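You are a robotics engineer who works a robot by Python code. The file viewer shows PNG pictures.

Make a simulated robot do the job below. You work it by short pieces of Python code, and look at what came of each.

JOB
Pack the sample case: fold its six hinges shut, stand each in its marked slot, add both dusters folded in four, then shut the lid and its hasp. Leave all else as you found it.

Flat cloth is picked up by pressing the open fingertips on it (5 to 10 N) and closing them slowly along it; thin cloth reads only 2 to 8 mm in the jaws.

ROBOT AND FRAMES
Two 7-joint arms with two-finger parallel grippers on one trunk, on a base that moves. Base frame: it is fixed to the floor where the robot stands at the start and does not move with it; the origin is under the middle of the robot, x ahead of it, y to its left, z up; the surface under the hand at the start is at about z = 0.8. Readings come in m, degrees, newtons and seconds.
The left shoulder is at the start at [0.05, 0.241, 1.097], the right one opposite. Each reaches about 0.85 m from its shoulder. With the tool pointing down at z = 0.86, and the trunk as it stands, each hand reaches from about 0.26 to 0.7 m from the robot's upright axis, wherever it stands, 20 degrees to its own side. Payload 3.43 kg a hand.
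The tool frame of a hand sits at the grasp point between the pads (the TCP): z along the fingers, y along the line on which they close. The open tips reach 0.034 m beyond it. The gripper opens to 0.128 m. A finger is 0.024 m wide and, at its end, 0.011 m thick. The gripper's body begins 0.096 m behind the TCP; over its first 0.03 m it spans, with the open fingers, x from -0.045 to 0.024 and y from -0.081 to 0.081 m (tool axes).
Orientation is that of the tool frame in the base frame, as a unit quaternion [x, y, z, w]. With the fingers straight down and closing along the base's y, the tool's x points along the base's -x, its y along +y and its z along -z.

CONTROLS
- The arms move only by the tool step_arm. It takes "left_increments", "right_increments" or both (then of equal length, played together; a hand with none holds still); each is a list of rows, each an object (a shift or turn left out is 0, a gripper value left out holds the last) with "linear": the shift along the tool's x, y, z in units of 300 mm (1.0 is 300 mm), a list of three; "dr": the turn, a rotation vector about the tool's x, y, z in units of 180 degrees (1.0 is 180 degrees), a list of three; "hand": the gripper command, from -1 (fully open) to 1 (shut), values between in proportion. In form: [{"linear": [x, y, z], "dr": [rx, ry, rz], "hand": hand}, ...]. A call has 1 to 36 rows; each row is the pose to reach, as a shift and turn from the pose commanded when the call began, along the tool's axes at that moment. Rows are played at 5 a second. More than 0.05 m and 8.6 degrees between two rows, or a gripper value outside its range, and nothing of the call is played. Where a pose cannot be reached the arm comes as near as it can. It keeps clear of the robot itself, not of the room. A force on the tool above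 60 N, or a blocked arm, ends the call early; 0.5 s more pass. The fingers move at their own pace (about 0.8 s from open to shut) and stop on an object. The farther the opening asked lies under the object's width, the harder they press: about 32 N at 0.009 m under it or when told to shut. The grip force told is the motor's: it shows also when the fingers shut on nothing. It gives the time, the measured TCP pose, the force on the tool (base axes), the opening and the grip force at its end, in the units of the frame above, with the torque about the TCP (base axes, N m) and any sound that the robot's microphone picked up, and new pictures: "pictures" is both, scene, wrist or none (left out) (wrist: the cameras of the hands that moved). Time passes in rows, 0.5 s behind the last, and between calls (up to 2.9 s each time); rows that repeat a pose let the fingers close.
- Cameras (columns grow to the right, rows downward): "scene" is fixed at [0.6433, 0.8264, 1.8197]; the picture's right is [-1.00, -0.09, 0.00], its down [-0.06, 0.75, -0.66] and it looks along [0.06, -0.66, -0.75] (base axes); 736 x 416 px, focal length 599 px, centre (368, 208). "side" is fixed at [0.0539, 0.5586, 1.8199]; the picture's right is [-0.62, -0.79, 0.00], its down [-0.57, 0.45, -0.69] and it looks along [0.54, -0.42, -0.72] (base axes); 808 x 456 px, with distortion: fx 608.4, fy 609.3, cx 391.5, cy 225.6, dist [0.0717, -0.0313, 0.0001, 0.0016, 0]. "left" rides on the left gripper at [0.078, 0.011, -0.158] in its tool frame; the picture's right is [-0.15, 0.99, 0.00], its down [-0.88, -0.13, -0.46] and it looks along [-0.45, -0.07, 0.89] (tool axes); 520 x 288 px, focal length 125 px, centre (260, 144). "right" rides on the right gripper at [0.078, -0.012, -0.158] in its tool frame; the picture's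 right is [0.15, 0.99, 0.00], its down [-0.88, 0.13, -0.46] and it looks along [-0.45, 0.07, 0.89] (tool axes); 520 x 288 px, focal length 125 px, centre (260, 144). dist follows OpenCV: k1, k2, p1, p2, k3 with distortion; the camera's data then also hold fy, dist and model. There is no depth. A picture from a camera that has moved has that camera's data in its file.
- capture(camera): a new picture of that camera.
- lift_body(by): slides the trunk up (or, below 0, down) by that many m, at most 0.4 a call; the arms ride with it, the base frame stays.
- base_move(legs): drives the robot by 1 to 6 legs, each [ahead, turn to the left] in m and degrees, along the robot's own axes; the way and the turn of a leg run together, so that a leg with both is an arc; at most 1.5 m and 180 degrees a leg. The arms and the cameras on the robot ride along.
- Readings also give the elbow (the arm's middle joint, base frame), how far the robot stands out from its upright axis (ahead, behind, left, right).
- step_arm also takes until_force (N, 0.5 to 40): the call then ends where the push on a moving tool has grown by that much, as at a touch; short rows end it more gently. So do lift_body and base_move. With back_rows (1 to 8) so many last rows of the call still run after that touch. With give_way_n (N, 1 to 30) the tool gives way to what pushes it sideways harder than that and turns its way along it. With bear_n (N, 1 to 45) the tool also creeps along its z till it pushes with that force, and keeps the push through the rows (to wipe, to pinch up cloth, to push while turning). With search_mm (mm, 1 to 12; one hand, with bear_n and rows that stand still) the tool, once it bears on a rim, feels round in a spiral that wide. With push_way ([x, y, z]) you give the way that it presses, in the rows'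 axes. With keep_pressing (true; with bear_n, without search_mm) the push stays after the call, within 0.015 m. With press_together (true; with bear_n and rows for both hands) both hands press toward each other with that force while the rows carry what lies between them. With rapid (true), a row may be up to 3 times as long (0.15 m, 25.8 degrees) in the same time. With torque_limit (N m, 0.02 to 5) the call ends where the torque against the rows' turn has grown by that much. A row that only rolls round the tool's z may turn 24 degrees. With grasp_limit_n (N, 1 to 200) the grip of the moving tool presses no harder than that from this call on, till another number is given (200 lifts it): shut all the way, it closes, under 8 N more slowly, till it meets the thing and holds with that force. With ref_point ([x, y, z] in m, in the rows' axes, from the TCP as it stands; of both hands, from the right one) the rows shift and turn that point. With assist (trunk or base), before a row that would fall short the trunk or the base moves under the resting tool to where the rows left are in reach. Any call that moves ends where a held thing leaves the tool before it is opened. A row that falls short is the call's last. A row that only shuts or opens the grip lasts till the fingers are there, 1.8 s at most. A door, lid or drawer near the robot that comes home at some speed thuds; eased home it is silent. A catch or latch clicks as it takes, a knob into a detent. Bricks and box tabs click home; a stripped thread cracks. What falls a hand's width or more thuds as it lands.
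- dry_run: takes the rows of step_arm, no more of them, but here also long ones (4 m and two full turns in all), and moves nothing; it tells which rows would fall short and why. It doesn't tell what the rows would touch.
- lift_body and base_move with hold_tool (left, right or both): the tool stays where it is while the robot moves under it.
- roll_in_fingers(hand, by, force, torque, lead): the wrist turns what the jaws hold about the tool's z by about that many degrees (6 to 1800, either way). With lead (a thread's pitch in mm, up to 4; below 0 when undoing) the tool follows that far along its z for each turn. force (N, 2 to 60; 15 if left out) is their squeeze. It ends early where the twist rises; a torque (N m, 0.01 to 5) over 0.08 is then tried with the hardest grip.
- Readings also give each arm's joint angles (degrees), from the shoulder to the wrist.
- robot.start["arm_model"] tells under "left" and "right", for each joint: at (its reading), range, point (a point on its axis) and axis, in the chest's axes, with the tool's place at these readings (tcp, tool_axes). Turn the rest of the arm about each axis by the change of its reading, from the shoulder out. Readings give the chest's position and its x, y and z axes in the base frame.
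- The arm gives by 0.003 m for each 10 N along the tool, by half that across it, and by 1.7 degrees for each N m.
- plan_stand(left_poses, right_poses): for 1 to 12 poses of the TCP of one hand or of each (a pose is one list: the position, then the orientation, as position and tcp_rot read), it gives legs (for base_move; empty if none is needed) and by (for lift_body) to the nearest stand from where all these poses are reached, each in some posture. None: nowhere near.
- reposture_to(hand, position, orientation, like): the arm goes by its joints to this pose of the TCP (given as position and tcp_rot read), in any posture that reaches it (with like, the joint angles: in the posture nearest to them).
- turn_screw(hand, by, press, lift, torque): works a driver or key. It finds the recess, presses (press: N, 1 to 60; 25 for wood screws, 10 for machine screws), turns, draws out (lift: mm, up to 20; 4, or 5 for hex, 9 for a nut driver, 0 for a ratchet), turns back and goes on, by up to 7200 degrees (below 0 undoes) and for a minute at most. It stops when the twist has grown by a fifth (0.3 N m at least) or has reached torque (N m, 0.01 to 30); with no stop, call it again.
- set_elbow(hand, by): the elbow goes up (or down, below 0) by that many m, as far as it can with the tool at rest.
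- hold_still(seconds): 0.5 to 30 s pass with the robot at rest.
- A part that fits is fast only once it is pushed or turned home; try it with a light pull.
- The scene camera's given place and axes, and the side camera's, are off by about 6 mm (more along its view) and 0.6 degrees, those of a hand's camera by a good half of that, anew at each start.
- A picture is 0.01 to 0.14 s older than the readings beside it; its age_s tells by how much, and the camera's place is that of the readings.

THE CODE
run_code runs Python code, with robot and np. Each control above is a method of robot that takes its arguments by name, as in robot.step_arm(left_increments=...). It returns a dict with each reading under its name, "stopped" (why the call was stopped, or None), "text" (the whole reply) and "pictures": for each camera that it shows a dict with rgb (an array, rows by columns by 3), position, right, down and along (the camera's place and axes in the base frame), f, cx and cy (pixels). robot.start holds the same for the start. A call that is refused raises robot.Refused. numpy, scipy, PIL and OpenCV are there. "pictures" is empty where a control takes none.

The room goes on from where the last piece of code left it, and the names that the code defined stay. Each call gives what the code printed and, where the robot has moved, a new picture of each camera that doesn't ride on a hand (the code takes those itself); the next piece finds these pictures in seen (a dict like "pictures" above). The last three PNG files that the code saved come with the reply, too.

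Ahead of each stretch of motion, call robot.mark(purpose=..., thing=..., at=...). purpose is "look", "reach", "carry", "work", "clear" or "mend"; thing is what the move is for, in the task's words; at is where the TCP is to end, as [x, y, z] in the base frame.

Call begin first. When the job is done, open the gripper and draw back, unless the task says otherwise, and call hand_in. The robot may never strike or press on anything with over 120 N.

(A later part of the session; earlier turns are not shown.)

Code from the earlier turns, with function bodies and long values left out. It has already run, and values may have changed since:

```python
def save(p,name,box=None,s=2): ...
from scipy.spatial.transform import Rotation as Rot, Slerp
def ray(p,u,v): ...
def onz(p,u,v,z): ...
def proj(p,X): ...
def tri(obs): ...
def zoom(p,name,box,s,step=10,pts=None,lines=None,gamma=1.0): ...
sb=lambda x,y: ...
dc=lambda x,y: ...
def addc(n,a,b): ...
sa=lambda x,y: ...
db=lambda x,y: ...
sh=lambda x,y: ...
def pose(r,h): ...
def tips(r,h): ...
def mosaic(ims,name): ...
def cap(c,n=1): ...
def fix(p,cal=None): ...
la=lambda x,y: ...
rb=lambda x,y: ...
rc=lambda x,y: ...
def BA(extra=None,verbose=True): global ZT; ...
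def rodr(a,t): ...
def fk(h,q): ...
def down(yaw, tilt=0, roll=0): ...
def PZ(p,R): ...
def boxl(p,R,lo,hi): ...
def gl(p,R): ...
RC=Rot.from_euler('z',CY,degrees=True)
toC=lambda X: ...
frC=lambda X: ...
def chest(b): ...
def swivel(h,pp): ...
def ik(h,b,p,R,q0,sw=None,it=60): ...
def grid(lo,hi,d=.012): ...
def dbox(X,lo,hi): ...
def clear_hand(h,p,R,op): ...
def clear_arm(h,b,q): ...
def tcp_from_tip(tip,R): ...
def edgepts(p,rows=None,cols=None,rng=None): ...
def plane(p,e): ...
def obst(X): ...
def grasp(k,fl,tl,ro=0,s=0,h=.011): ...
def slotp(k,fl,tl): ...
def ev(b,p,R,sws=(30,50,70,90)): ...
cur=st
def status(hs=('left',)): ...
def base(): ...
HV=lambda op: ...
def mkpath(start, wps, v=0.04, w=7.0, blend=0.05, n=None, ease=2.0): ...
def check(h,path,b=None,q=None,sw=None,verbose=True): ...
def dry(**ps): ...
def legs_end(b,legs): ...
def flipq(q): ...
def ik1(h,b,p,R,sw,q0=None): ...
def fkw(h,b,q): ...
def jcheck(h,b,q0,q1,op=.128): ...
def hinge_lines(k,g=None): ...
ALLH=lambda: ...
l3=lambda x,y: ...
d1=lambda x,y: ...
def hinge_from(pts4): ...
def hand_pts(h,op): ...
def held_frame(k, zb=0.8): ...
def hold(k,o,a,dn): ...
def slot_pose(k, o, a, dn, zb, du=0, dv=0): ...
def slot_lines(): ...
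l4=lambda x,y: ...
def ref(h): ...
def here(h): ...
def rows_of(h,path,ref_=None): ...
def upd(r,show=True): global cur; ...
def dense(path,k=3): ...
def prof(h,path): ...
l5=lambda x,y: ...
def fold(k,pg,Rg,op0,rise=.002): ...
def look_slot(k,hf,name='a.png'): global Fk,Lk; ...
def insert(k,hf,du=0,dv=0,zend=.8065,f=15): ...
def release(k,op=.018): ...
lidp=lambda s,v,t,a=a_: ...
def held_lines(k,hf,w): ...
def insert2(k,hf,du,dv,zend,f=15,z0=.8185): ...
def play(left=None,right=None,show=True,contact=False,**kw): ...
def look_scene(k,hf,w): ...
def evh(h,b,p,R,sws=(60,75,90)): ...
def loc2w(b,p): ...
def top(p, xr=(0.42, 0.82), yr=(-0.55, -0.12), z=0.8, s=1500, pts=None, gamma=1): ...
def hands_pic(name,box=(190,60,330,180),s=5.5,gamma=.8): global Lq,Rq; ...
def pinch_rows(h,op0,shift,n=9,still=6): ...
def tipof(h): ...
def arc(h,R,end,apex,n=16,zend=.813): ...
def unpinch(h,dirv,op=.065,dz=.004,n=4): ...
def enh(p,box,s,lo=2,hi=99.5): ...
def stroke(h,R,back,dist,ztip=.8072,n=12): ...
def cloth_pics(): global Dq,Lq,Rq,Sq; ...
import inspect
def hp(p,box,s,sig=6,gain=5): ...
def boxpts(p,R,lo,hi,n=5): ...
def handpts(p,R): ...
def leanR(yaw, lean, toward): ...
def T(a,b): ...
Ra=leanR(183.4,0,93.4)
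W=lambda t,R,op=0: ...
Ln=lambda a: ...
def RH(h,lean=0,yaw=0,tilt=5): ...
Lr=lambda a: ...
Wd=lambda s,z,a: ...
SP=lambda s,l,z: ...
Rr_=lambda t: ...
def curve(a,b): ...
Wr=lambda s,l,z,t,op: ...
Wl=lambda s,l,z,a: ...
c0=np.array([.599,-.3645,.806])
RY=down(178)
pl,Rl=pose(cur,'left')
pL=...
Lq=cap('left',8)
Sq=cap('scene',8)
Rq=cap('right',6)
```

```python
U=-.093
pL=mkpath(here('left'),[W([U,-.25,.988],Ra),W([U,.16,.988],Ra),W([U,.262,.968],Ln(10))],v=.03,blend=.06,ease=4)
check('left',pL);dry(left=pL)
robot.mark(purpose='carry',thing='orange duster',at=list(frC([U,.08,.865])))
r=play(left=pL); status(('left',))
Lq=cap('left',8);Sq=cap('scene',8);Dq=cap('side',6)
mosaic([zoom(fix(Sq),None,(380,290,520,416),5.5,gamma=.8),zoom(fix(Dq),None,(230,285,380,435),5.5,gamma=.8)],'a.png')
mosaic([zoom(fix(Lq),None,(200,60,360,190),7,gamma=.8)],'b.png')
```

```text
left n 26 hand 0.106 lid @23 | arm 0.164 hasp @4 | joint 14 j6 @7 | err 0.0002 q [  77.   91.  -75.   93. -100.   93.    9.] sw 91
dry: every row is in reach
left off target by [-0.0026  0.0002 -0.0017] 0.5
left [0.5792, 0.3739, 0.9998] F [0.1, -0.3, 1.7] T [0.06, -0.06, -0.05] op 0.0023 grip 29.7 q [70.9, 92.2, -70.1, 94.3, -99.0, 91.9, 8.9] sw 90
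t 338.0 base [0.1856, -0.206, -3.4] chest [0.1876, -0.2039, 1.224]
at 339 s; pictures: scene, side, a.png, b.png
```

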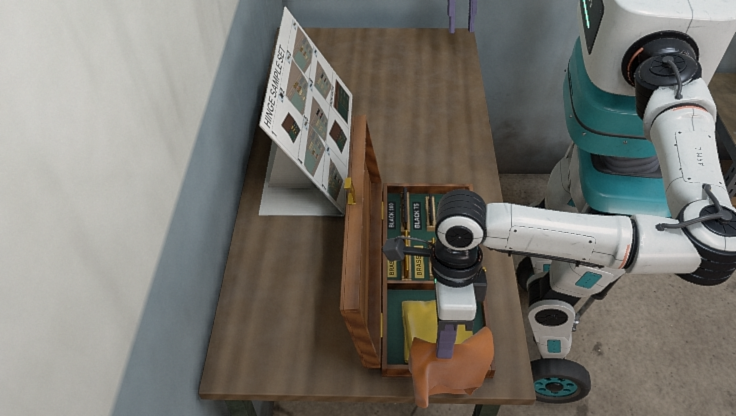

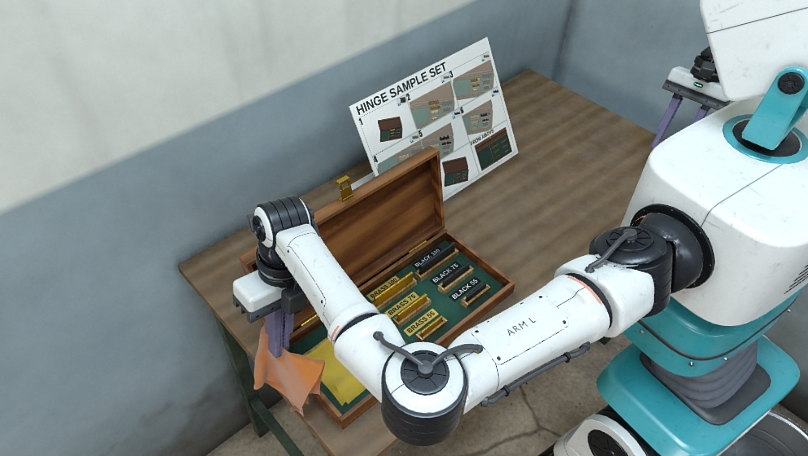

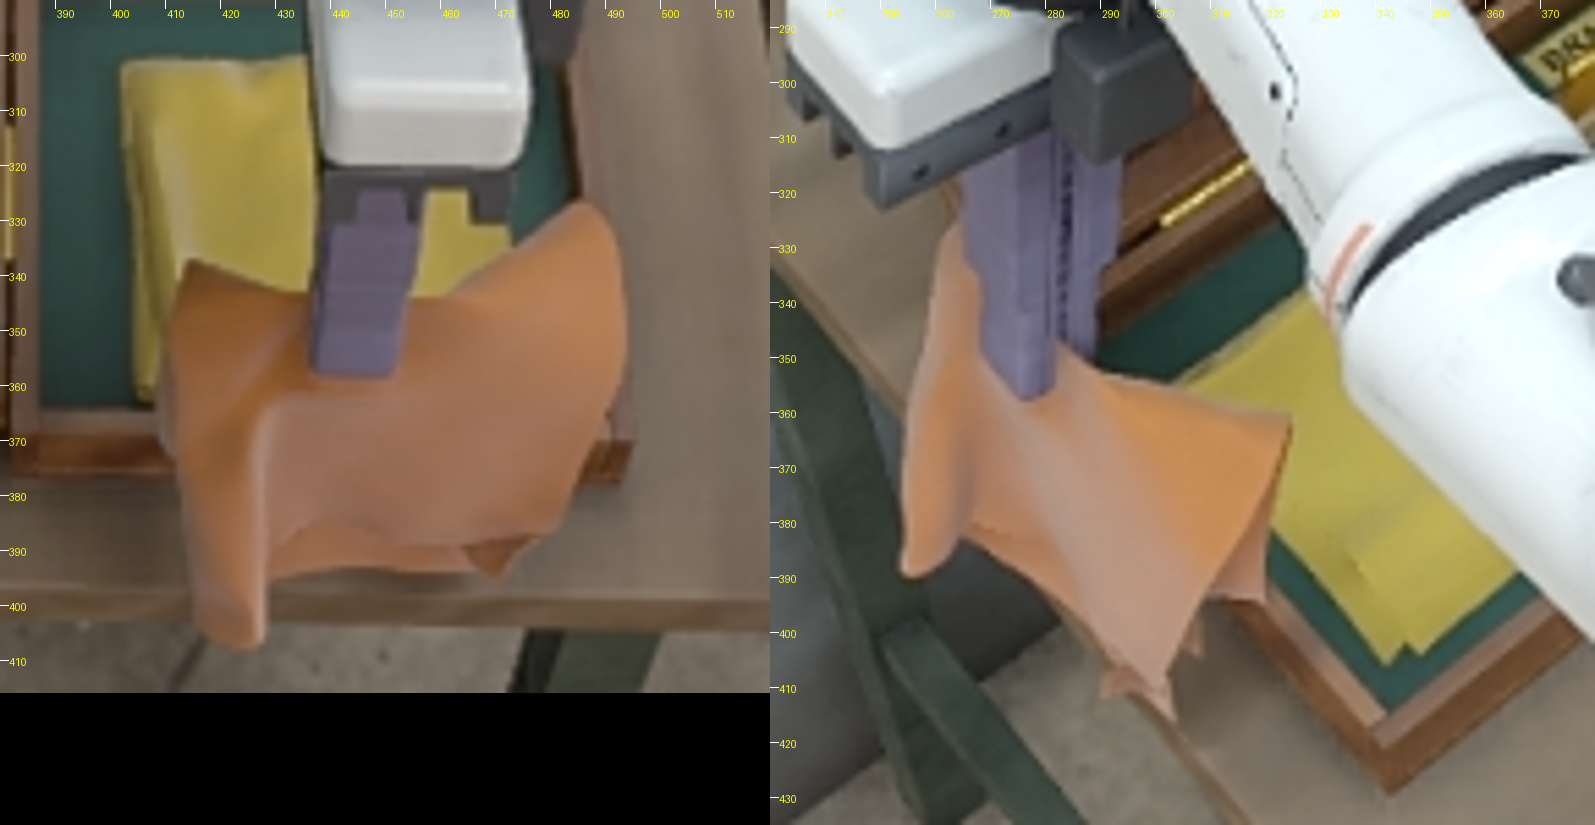

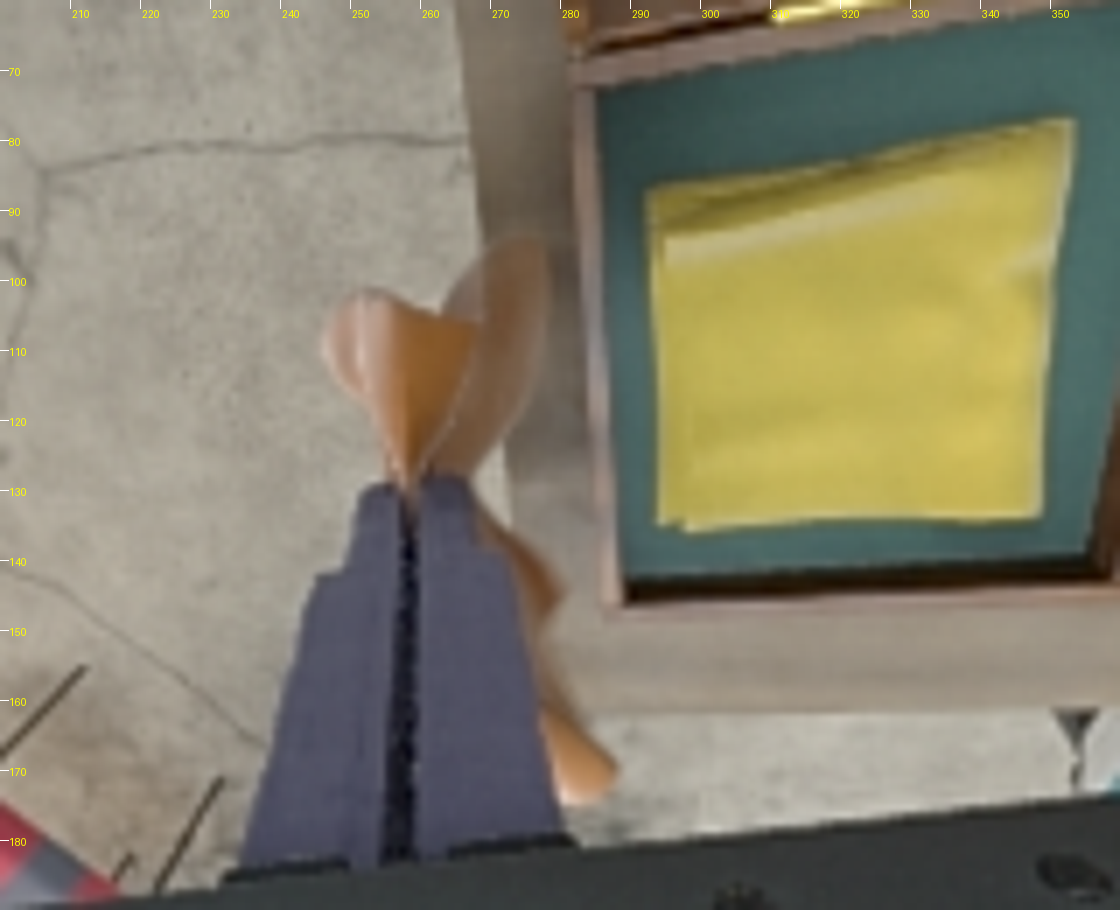

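```python
FS,FL,FD=fix(Sq),fix(Lq),fix(Dq)
for nm,o in [('back far',[(FS,409,369),(FL,276,94)]),('back near',[(FD,320,394.5),(FL,281,145)]),('front far',[(FS,421,407.5),(FD,255,389.5)]),('front near inner',[(FS,470.5,395),(FD,303.5,415.5)]),('front near outer',[(FS,470.5,395),(FD,290,412)]),('top near',[(FS,486,326.5),(FD,324.5,361),(FL,288,170)]),('top far',[(FS,413.5,337),(FL,268,106)])]:
    X,e=tri(o); print(nm,toC(X).round(3),e)
print(toC(tipof('left')))
```

```text
back far [-0.046  0.239  0.857] [array([ 0.1, -0. ]), array([-0. , -0.1])]
back near [-0.16   0.235  0.88 ] [array([ 0.2, -0.1]), array([-0.1, -0. ])]
front far [-0.065  0.306  0.854] [array([0.3, 0.8]), array([ 0.4, -0.7])]
front near inner [-0.151  0.27   0.833] [array([-0.5, -1.3]), array([-0.7,  1.3])]
front near outer [-0.146  0.288  0.868] [array([0.1, 0.2]), array([ 0.1, -0.2])]
top near [-0.162  0.22   0.971] [array([-0.7,  0.6]), array([0.1, 0.1]), array([0.5, 0.7])]
top far [-0.048  0.242  0.976] [array([ 0.3, -0.1]), array([-0.1, -0.3])]
[-0.09531008  0.26221922  0.96630281]
at 339 s; pictures: none, as the robot has not moved
```

```python
pB=mkpath(here('left'),[W([U,.264,.917],Ln(12)),W([U,.215,.912],Ln(16)),W([U,.17,.897],Ln(20)),W([U,.135,.872],Ln(24)),W([U,.112,.851],Ln(27)),W([U,.096,.841],Ln(28))],v=.014,blend=.02,ease=2)
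check('left',pB);dry(left=pB)
robot.mark(purpose='carry',thing='orange duster',at=list(pB[-1][0]))
r=play(left=pB); status(('left',))
Lq=cap('left',8);Sq=cap('scene',8);Dq=cap('side',6)
mosaic([zoom(fix(Sq),None,(370,250,510,396),5.5,gamma=.8),zoom(fix(Dq),None,(265,270,415,420),5.5,gamma=.8)],'a.png')
mosaic([zoom(fix(Lq),None,(150,40,350,190),6,gamma=.8)],'b.png')
```

```text
left n 20 hand 0.032 lid @16 | arm 0.084 hasp @19 | joint 15 j6 @19 | err 0.0002 q [  61.   65.  -82.  111. -125.  100.   54.] sw 89
dry: every row is in reach
left [0.5919, 0.1981, 0.8705] F [-1.8, 0.9, 0.6] T [-0.26, 0.01, -0.12] op 0.0023 grip 29.6 q [63.6, 65.1, -85.8, 110.3, -123.5, 98.8, 54.8] sw 87
t 343.5 base [0.1857, -0.206, -3.4] chest [0.1877, -0.2039, 1.2243]
at 344 s; pictures: scene, side, a.png, b.png
```

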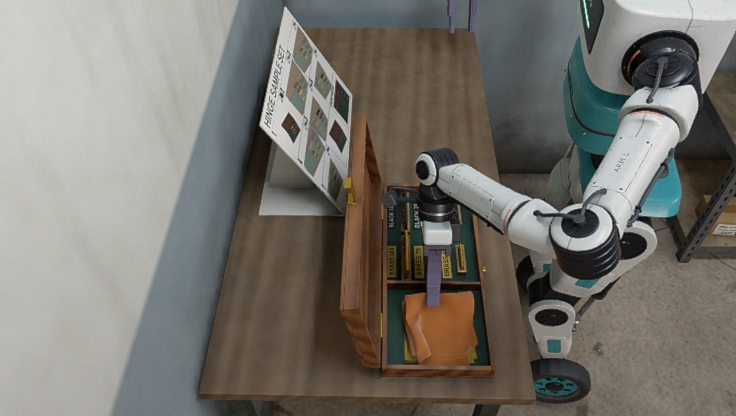

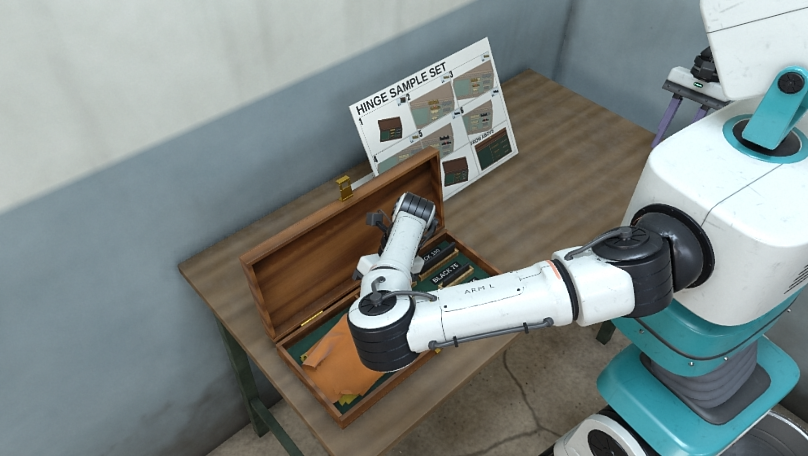

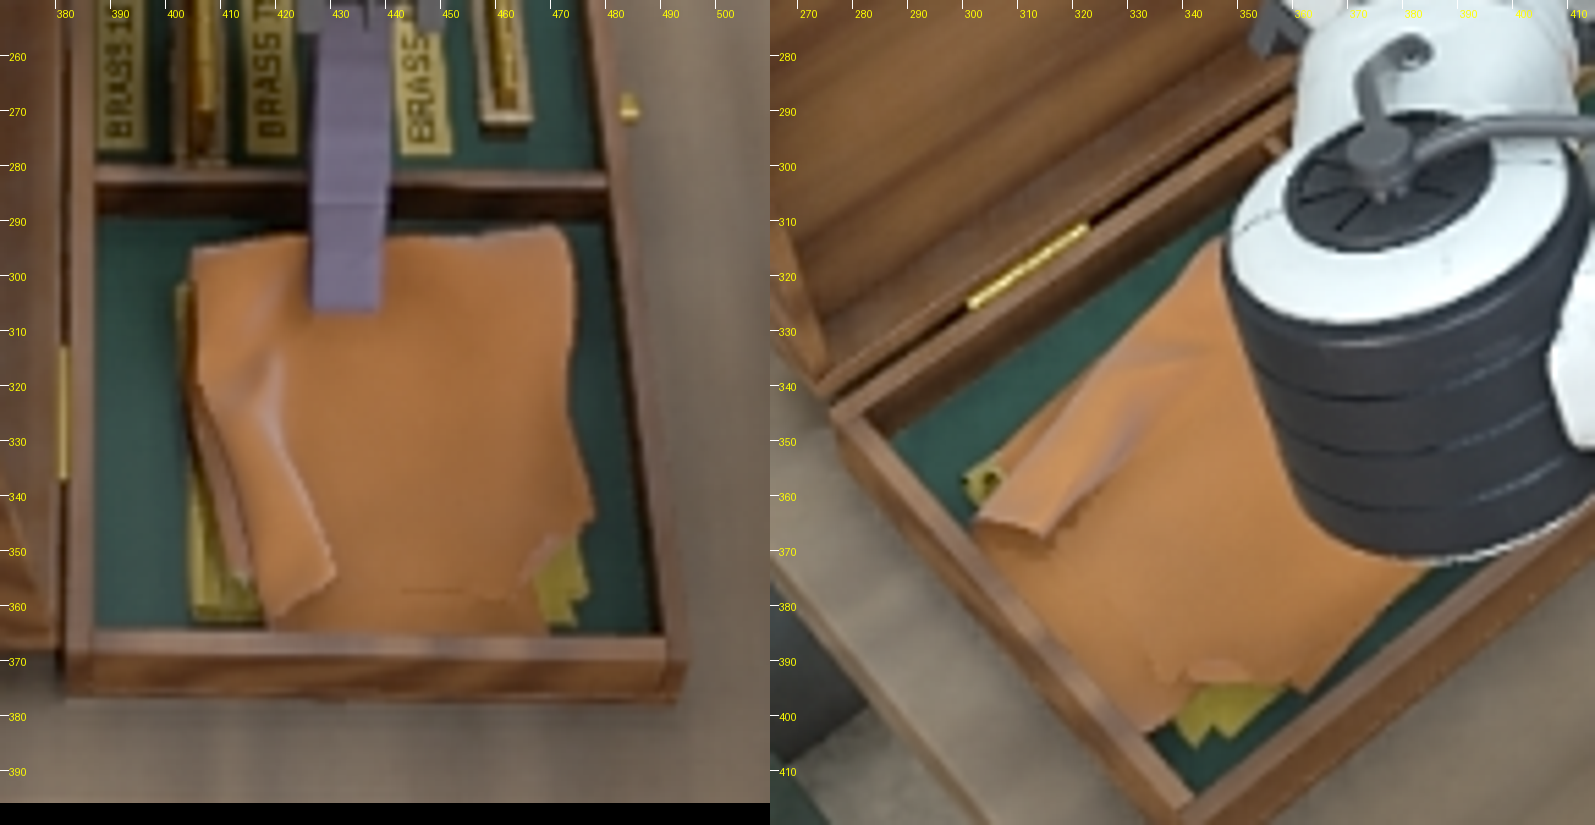

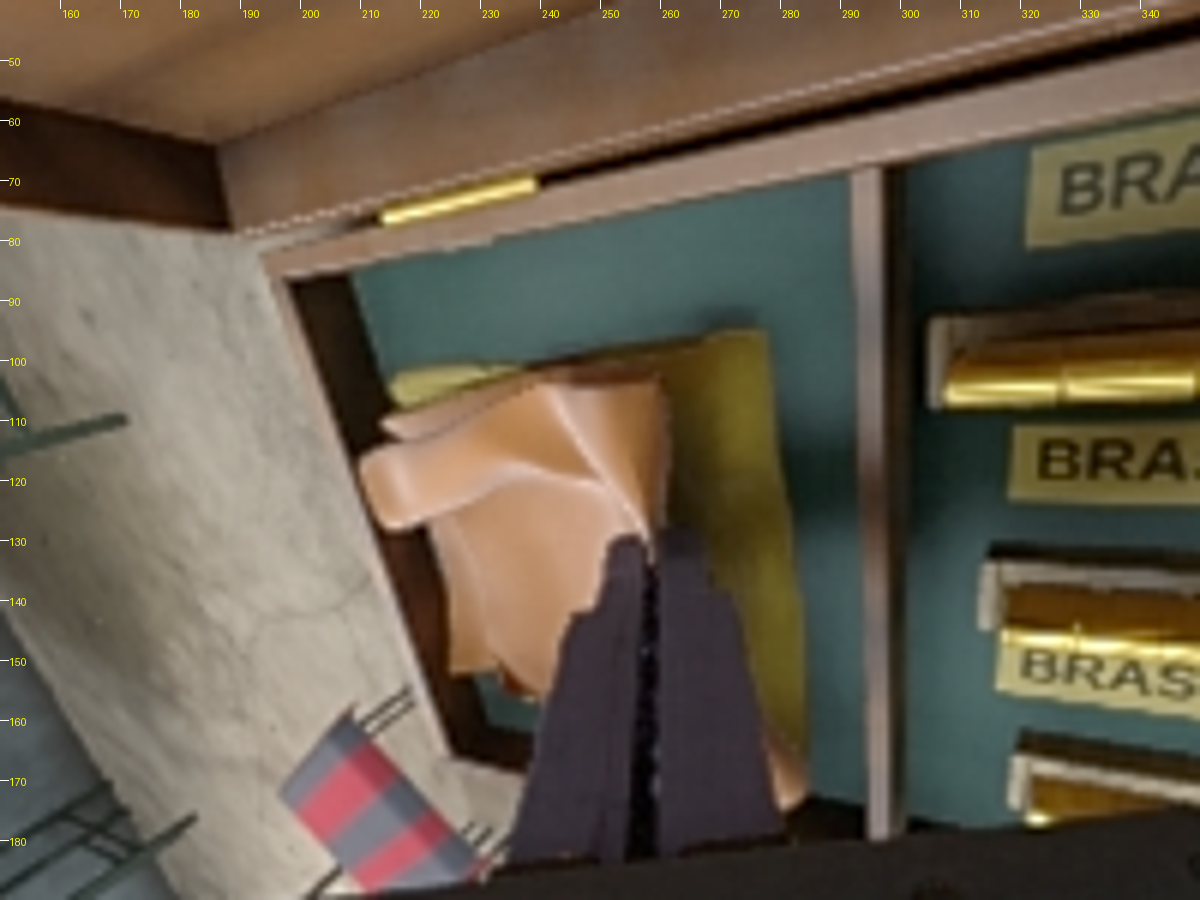

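```python
R28=Ln(28); ax=R28.apply([0,0,1])
tB=frC([U,.083,.8325])
pL=mkpath(here('left'),[(tcp_from_tip(tB,R28),R28,0)],n=3,ease=1)
pL+=[(pL[-1][0],R28,.02)]*3
pL+=mkpath(pL[-1],[(tcp_from_tip(tB-ax*.045,R28),R28,.02),(tcp_from_tip(frC([-.13,.04,.945]),leanR(178,12,-86.6)),leanR(178,12,-86.6),.03)],v=.018,blend=.02,ease=2)
check('left',pL);prof('left',pL);dry(left=pL)
robot.mark(purpose='clear',thing='orange duster',at=list(pL[-1][0]))
r=play(left=pL); status(('left',))
Lq=cap('left',10);Sq=cap('scene',10);Dq=cap('side',6)
mosaic([zoom(fix(Sq),None,(370,265,510,396),6,gamma=.8),zoom(fix(Dq),None,(265,290,405,420),5.5,gamma=.8)],'a.png')
mosaic([zoom(fix(Lq),None,(160,50,320,170),8,gamma=.8)],'b.png')
```

```text
left n 16 hand 0.012 case @3 | arm 0.084 hasp @0 | joint 10 j6 @9 | err 0.0002 q [  73.   76.  -74.  125. -101.  102.   49.] sw 93
28c 23c 15c 12c 12c 12c 12c 12c 23c 36l 46l 55h 64h 77h 87h 91h
dry: every row is in reach
left [0.5584, 0.1485, 0.9782] F [-0.6, -0.8, 2.3] T [0.15, 0.04, -0.31] op 0.0285 grip 0.1 q [73.8, 75.7, -75.1, 125.2, -100.7, 101.8, 49.5] sw 93
t 347.6 base [0.1857, -0.206, -3.4] chest [0.1876, -0.2039, 1.223]
at 348 s; pictures: scene, side, a.png, b.png
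```

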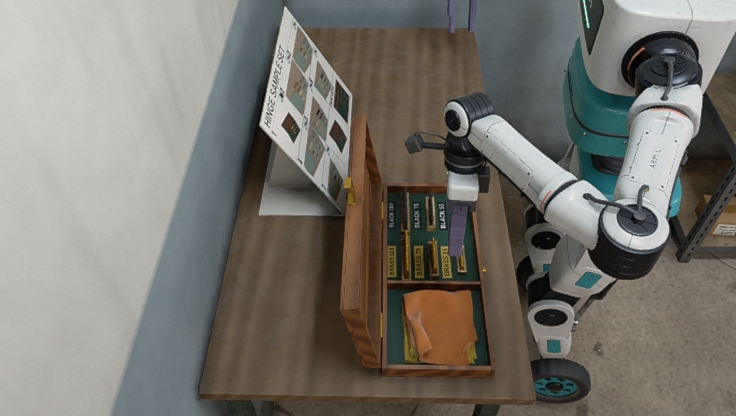

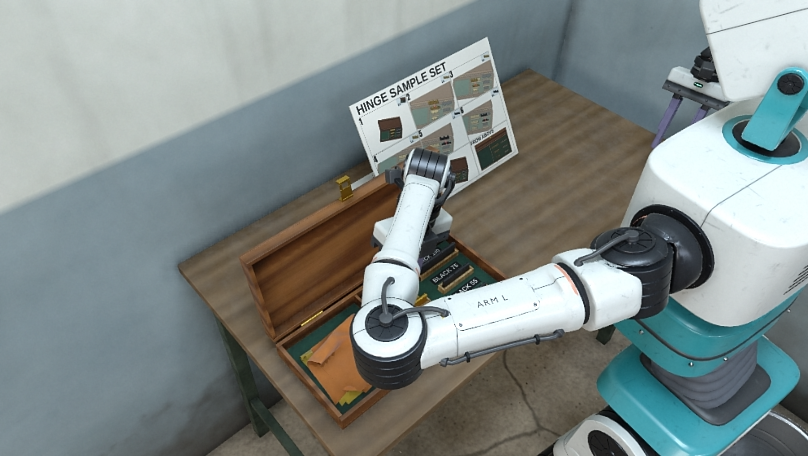

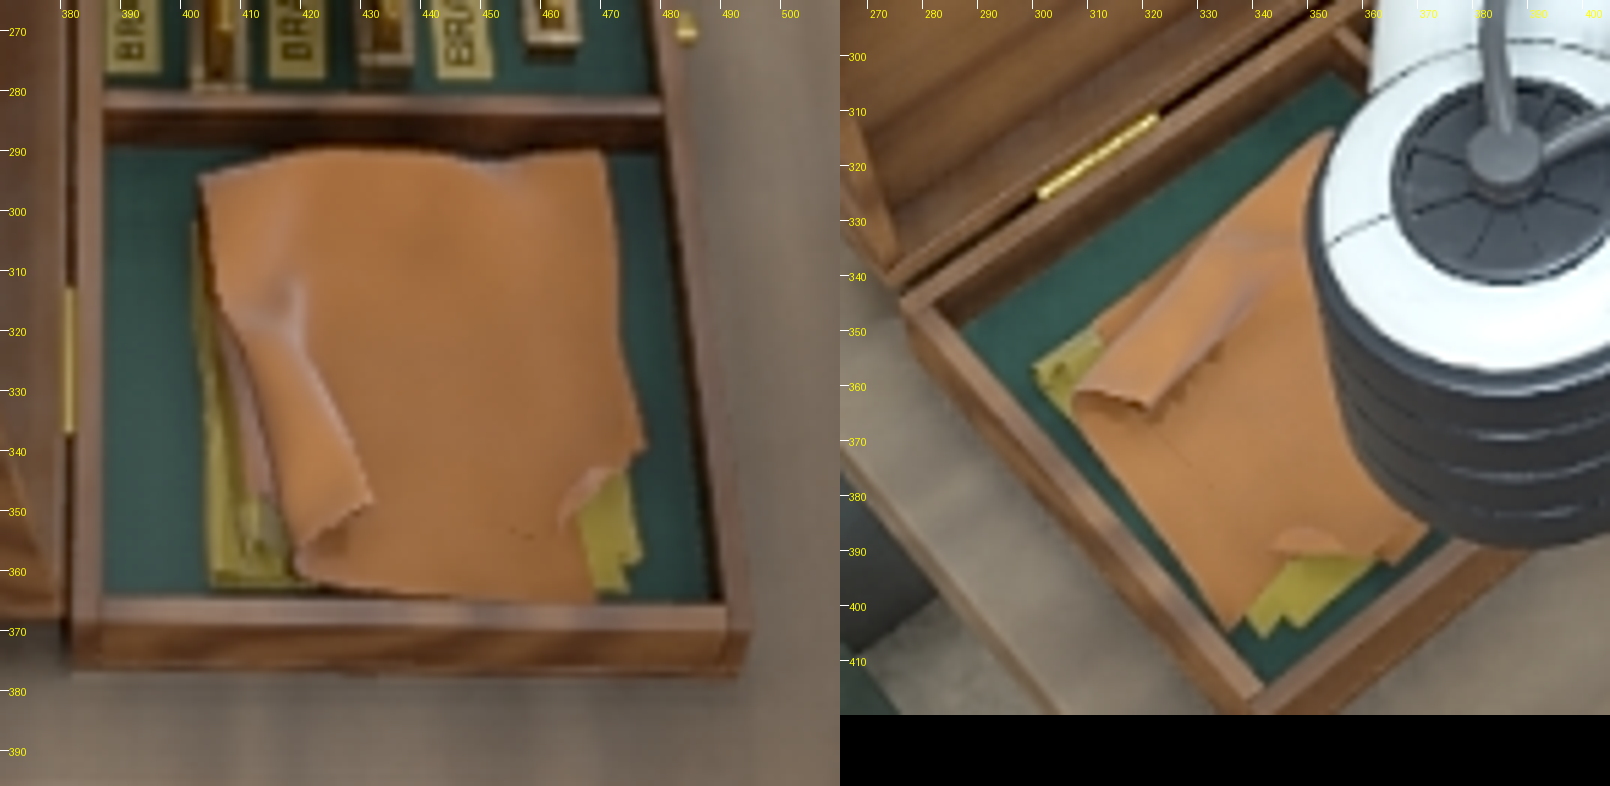

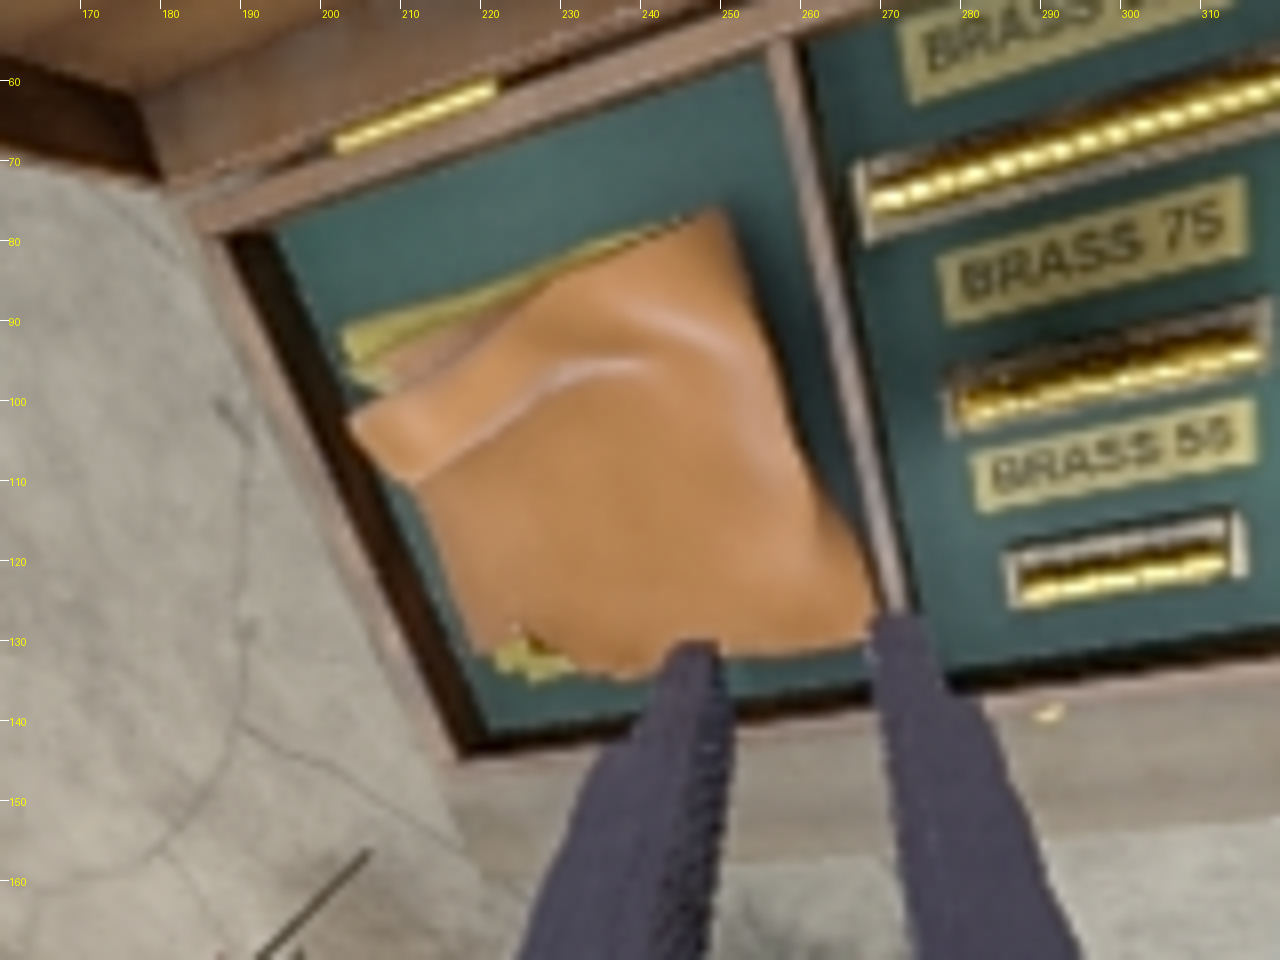

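```python
FS,FL,FD=fix(Sq),fix(Lq),fix(Dq)
for nm,o in [('fold far',[(FS,403,294),(FL,249.5,76),(FD,354.5,313.3)]),('fold near',[(FS,470.3,290),(FL,269,129)]),('roll outer',[(FS,419,358.5),(FD,307,363),(FL,203.5,103)]),('roll inner',[(FS,432.3,348.5),(FD,321.5,364.5),(FL,211,110.5)]),('D',[(FD,336,404.5),(FL,219,131.5)]),('C',[(FS,477.7,339.5),(FD,366,393)]),('A ear',[(FS,469,343),(FD,356,390)]),('A ear2',[(FS,463.5,352),(FD,344,389.5)]),('A tip',[(FS,464.5,346),(FD,350,386)]),('back far',[(FS,413,351),(FD,311,350.5),(FL,208,97)]),('bump',[(FS,420,320),(FD,339,342),(FL,238,95)])]:
    X,e=tri(o); print(nm,toC(X).round(3),[x.tolist() for x in e])
```

```text
fold far [-0.039  0.068  0.826] [[-0.1, 0.3], [0.0, 0.1], [0.2, -0.3]]
fold near [-0.17   0.052  0.821] [[-0.8, 0.3], [0.2, 0.6]]
roll outer [-0.067  0.204  0.828] [[0.9, -0.0], [-0.7, -0.3], [0.2, -0.3]]
roll inner [-0.09   0.187  0.834] [[0.2, 0.2], [-0.6, -0.5], [0.5, 0.3]]
D [-0.158  0.208  0.808] [[-0.7, -0.2], [0.4, 0.2]]
C [-0.178  0.154  0.81 ] [[0.0, 0.1], [0.0, -0.1]]
A ear [-0.161  0.163  0.81 ] [[0.2, 0.6], [0.3, -0.6]]
A ear2 [-0.149  0.181  0.814] [[-0.1, -0.3], [-0.2, 0.3]]
A tip [-0.151  0.169  0.815] [[-0.2, -0.4], [-0.2, 0.4]]
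back far [-0.055  0.186  0.828] [[-0.1, -2.0], [-0.5, 2.0], [-0.5, -0.7]]
bump [-0.068  0.119  0.811] [[-1.5, 1.6], [4.8, -0.3], [-2.4, -0.4]]
at 348 s; pictures: none, as the robot has not moved
```

```python
Sq=cap('scene',24);Dq=cap('side',24)
mosaic([zoom(fix(Sq),None,(335,170,367,210),20,gamma=.8,step=5),zoom(fix(Dq),None,(328,170,362,210),20,gamma=.8,step=5)],'a.png')
mosaic([zoom(fix(Sq),None,(470,258,498,282),20,gamma=.8,step=5),zoom(fix(Lq),None,(280,130,304,150),24,gamma=.8,step=5)],'b.png')
```

```text
at 348 s; pictures: a.png, b.png
```

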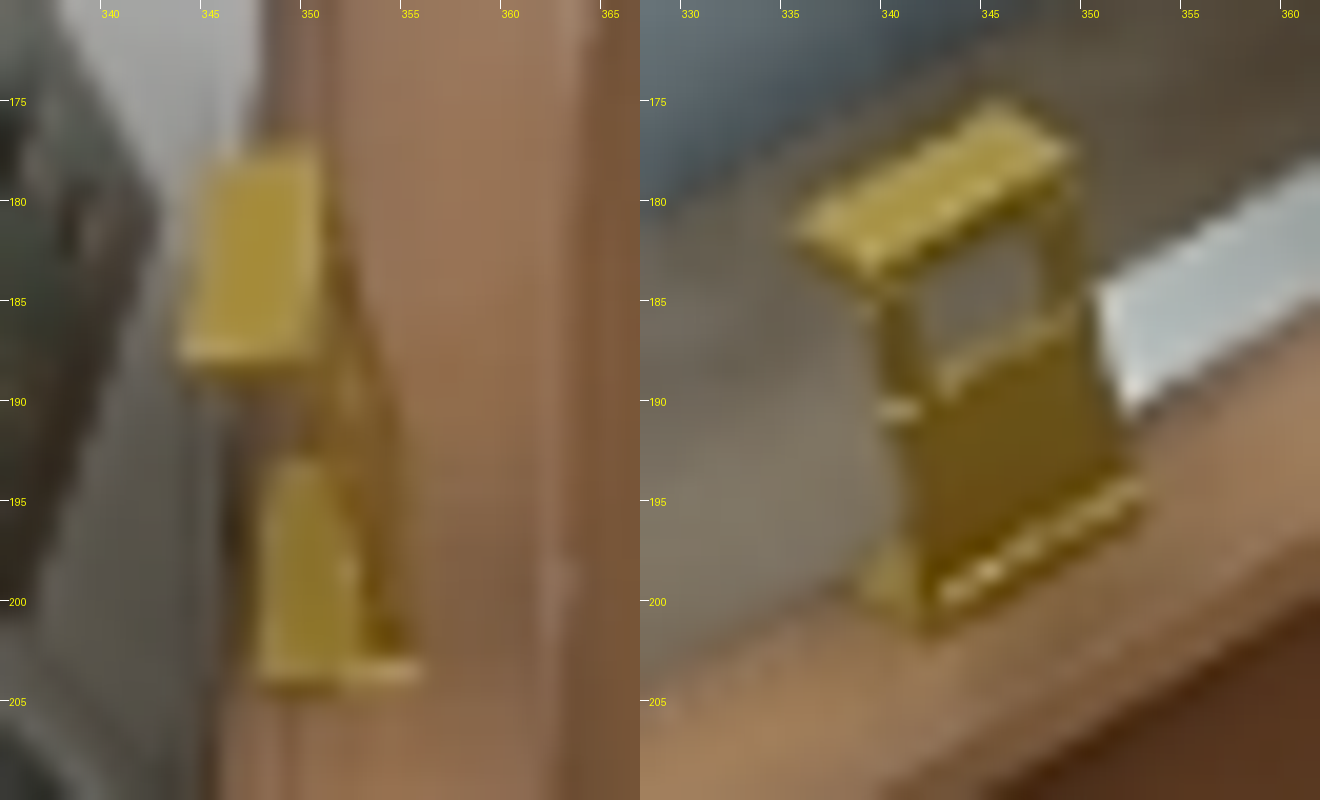

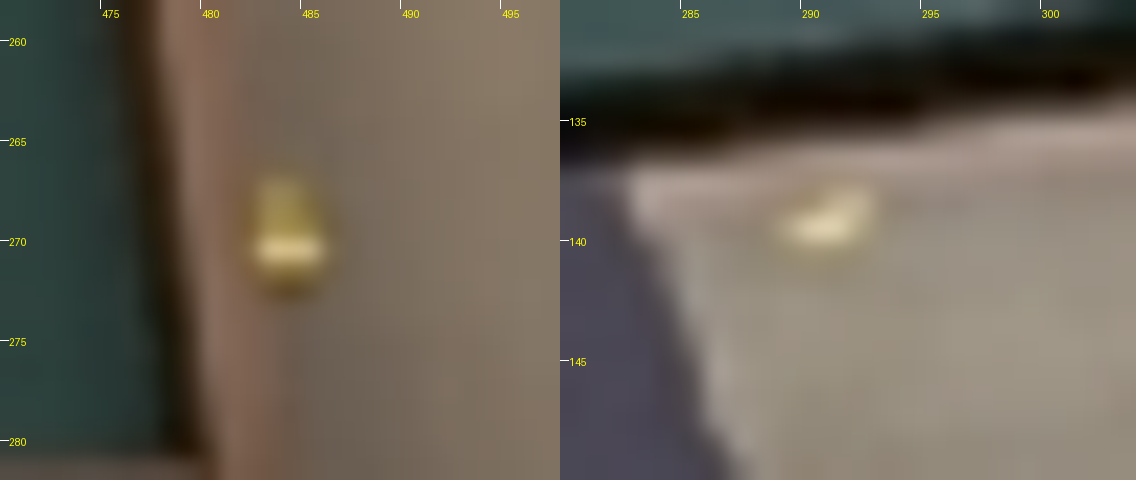

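```python
FS,FD=fix(Sq),fix(Dq)
def toLid(X,a=100):
    u,v,z=toC(X); u-=.002; z-=.833; a=np.radians(a)
    return np.array([-u*np.cos(a)+z*np.sin(a),v,u*np.sin(a)+z*np.cos(a)])
for nm,o in [('lip outer L',[(FS,344,188),(FD,335.5,181.3)]),('lip inner L',[(FS,351,188.2),(FD,339.3,183.7)]),('lip inner R',[(FS,351.2,177.3),(FD,349.8,177.3)]),('lip outer R',[(FS,345.3,177.7),(FD,345.8,175)]),('knuckle L',[(FS,355,203.5),(FD,342.3,200.3)]),('base L',[(FS,347.8,204),(FD,338.5,199.7)])]:
    X,e=tri(o); print(nm,toC(X).round(4),'lid',toLid(X).round(4),[x.tolist() for x in e])
# lid corners
mosaic([zoom(FS,None,(330,290,395,380),9,gamma=.8,lines=[[lidp(0,.224,0),lidp(.202,.224,0),lidp(.202,.224,.031),lidp(0,.224,.031),lidp(0,.224,0)],[lidp(.202,.224,0),lidp(.202,-.224,0)],[lidp(.202,.224,.031),lidp(.202,-.224,.031)]]),
        zoom(FD,None,(230,230,320,350),6.7,gamma=.8,lines=[[lidp(0,.224,0),lidp(.202,.224,0),lidp(.202,.224,.031),lidp(0,.224,.031),lidp(0,.224,0)],[lidp(.202,.224,0),lidp(.202,-.224,0)],[lidp(.202,.224,.031),lidp(.202,-.224,.031)]])],'a.png')
```

```text
lip outer L [0.0703 0.0121 1.0674] lid [0.2427 0.0121 0.0265] [[0.0, 0.2], [0.1, -0.2]]
lip inner L [0.0585 0.0128 1.0691] lid [0.2424 0.0128 0.0146] [[-0.1, -0.3], [-0.1, 0.3]]
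lip inner R [ 0.0591 -0.0119  1.0697] lid [ 0.2431 -0.0119  0.0152] [[-0.0, -0.1], [-0.1, 0.1]]
lip outer R [ 0.0692 -0.0108  1.0694] lid [ 0.2445 -0.0108  0.0252] [[-0.0, -0.0], [-0.0, 0.0]]
knuckle L [0.0526 0.0135 1.0314] lid [0.2042 0.0135 0.0154] [[-0.2, -0.6], [-0.2, 0.6]]
base L [0.065  0.0123 1.0256] lid [0.2006 0.0123 0.0286] [[0.1, 0.5], [0.2, -0.4]]
at 348 s; pictures: a.png
```

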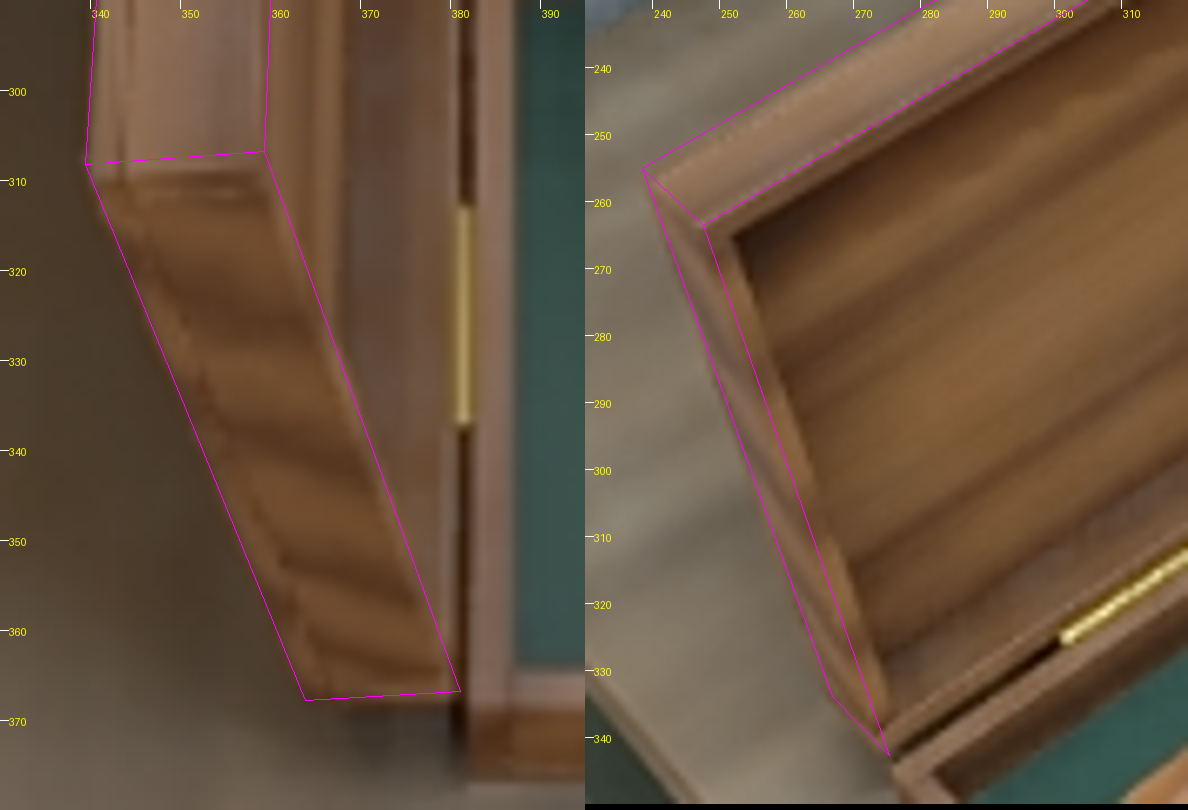

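```python
print({k:v for k,v in cur.items() if 'stand' in k or 'out' in k})
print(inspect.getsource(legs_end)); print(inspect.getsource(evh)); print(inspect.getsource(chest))
def lid2(a,s,t):
    a=np.radians(a); return np.array([.002-s*np.cos(a)+t*np.sin(a),.833+s*np.sin(a)+t*np.cos(a)])
def fc(l): l=np.radians(l); return np.array([np.sin(l),-np.cos(l)]),np.array([np.cos(l),np.sin(l)])
def HR(l,tilt=0):
    return Rot.from_rotvec(RC.apply([0,-1,0])*np.radians(l))*down(93.41,tilt)
def P2(t2,v,l,w,tilt=0):
    R=HR(l,tilt); return (tcp_from_tip(frC([t2[0],v,t2[1]]),R),R,w)
def cage(a,v):
    l=np.interp(a,[0,15,60,100],[45,45,25,14]); f,c=fc(l); mu=np.radians(90-a-l)
    d=np.interp(a,[0,20,60,100],[.016,.018,.022,.03])
    pts=[lid2(a,s,t) for s in(.201,.193) for t in(0,.031)]
    lo=min(p@c for p in pts[:3]); I=pts[0]
    Tl=c*lo+f*(I@f+d)
    if mu>0: w=(.038+d*np.sin(mu))/np.cos(mu)
    else: w=pts[1]@c-lo+.007
    return Tl,l,w
for a in(100,90,80,70,60,45,30,15,8): Tl,l,w=cage(a,0); print(a,Tl.round(3),round(l),round(w,3))
b0=base(); print(b0)
for nm,b in(('here',b0),('back.08',legs_end([[-.08,0]]) if True else 0),('turn20',legs_end([[0,20]])),('arc',legs_end([[-.05,14]]))):
    print(nm,np.round(b,3))
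    for v in(.06,.14):
        path=[]
        for a in np.linspace(100,5,20):
            Tl,l,w=cage(a,v); path.append(P2(Tl+fc(l)[1]*w/2,v,l,w))
        q=check('left',path,b=b,q=[85,70,-80,100,-90,85,-35])
        for l,ti in((12,0),(12,22)):
            ph=mkpath(path[-1],[P2([-.26,.9],v*.5,25,0,ti),P2([-.245,.87],0,l,0,ti),P2([-.245,.81],0,l,0,ti),P2([-.225,.805],0,l,0,ti)])
            print('   hasp',l,ti,end=' ');check('left',ph,b=b,q=q)
```

```text
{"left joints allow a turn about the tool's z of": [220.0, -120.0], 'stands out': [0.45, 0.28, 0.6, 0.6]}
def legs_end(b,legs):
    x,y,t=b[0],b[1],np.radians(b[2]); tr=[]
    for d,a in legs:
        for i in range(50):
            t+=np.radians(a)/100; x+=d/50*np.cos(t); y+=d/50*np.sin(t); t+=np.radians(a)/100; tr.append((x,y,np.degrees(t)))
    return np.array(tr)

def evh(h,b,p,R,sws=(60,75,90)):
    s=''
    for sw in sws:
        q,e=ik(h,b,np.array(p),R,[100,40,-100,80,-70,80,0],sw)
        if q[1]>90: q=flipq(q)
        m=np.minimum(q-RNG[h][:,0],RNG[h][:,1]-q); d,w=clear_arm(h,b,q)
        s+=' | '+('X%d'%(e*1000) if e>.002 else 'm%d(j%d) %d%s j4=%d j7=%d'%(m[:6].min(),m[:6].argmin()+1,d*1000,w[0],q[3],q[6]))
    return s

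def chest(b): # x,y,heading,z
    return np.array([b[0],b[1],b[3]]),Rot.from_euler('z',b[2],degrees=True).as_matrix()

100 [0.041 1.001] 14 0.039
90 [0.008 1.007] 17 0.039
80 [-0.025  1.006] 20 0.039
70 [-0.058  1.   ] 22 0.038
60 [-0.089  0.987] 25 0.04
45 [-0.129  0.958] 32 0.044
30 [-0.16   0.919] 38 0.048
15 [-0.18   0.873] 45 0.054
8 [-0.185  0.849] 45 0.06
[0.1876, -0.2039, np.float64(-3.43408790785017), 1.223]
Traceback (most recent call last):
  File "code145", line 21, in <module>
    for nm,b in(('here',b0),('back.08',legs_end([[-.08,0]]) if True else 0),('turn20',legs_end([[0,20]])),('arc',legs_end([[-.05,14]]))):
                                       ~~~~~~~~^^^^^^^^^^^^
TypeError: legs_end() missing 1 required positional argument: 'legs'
at 348 s; pictures: none, as the robot has not moved
```

```python
import inspect
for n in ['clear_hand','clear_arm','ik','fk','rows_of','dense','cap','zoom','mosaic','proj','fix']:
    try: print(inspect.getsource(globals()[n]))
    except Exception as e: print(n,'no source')
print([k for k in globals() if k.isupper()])
S=cap('scene',3); D=cap('side',3)
```

```text
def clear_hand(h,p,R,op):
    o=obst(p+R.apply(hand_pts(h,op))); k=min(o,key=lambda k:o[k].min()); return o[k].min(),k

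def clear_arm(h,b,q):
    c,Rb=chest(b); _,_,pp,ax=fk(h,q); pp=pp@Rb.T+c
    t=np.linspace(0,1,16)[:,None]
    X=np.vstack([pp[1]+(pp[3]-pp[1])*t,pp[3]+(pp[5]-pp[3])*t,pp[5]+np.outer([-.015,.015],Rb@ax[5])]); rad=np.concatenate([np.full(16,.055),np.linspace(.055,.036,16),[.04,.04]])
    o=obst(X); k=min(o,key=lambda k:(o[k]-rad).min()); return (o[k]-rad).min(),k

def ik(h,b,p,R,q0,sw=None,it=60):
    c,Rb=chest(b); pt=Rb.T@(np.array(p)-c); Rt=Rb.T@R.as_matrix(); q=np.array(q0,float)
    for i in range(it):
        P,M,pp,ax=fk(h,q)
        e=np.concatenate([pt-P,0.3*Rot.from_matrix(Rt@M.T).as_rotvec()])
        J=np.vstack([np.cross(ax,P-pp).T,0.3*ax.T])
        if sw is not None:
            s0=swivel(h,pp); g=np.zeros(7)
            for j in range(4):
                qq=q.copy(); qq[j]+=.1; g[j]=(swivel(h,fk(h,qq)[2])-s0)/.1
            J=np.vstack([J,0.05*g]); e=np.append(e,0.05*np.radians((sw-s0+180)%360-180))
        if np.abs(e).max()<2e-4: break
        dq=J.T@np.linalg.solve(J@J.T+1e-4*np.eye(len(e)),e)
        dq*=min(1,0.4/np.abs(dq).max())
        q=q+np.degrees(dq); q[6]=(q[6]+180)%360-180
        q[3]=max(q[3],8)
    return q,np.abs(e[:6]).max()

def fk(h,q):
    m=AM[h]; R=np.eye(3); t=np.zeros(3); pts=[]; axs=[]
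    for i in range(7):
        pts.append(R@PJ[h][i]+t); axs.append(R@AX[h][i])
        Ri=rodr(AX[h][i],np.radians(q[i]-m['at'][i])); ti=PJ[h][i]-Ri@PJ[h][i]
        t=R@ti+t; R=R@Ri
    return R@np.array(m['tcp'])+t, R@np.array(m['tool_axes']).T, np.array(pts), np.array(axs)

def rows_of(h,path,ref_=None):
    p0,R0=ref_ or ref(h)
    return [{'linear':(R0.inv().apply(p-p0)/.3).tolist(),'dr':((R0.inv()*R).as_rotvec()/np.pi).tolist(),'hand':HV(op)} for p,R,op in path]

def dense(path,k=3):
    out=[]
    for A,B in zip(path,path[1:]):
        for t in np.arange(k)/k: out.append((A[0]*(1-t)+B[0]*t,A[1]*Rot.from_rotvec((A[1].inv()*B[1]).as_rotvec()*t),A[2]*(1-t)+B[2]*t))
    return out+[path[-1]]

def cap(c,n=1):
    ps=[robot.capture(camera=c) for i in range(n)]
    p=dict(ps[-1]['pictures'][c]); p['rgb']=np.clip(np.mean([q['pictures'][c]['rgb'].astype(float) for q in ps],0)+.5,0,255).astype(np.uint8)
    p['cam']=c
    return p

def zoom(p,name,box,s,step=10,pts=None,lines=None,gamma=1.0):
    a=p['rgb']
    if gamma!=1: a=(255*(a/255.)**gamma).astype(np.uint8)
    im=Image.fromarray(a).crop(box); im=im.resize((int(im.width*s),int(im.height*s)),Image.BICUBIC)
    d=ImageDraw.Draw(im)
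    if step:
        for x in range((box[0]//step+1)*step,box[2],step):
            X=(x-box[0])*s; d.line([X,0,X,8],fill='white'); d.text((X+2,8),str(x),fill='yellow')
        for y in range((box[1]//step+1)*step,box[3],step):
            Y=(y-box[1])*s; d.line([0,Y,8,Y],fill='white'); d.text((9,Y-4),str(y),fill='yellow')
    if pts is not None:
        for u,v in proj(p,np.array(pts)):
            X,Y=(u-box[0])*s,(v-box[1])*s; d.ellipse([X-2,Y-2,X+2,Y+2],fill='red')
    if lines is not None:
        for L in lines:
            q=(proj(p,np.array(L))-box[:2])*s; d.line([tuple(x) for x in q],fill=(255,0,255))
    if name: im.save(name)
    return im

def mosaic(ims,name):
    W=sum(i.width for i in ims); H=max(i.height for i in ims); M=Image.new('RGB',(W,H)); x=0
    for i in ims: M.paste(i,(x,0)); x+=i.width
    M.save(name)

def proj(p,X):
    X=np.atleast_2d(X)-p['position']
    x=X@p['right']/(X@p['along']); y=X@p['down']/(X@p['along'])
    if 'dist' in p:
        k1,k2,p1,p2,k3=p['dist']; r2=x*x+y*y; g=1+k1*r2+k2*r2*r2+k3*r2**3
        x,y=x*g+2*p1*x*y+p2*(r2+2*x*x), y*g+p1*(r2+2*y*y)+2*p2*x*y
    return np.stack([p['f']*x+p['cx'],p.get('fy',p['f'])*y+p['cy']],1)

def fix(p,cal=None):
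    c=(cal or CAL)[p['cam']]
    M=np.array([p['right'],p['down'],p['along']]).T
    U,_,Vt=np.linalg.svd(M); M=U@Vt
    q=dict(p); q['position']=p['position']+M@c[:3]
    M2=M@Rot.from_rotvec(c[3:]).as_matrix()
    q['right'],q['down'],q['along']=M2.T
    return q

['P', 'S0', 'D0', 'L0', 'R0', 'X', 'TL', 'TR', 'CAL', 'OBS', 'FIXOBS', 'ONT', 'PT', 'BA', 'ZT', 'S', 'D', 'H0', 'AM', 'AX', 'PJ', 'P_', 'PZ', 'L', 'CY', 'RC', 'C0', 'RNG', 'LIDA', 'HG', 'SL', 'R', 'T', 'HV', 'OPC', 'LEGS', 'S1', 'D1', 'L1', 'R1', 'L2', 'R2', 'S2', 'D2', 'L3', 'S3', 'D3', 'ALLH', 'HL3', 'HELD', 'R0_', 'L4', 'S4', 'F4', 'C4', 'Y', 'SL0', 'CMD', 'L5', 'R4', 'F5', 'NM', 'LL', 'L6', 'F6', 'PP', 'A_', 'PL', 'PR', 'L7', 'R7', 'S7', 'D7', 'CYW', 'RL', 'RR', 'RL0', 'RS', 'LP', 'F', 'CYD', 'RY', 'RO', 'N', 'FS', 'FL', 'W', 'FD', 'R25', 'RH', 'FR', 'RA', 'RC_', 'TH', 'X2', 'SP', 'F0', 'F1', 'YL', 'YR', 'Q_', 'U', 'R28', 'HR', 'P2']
at 348 s; pictures: none, as the robot has not moved
```

```python
FS=fix(S); FD=fix(D)
def lidlines(a):
    a=np.radians(a); L=[]
    for t in(0,.031): L.append([lidp(0,-.224,t,a),lidp(.201,-.224,t,a),lidp(.201,.224,t,a),lidp(0,.224,t,a)])
    return L
zoom(FS,'a.png',(200,60,560,330),3,step=20,lines=lidlines(100))
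zoom(FD,'b.png',(250,20,640,300),3,step=20,lines=lidlines(100))
```

```text
at 348 s; pictures: a.png, b.png
```

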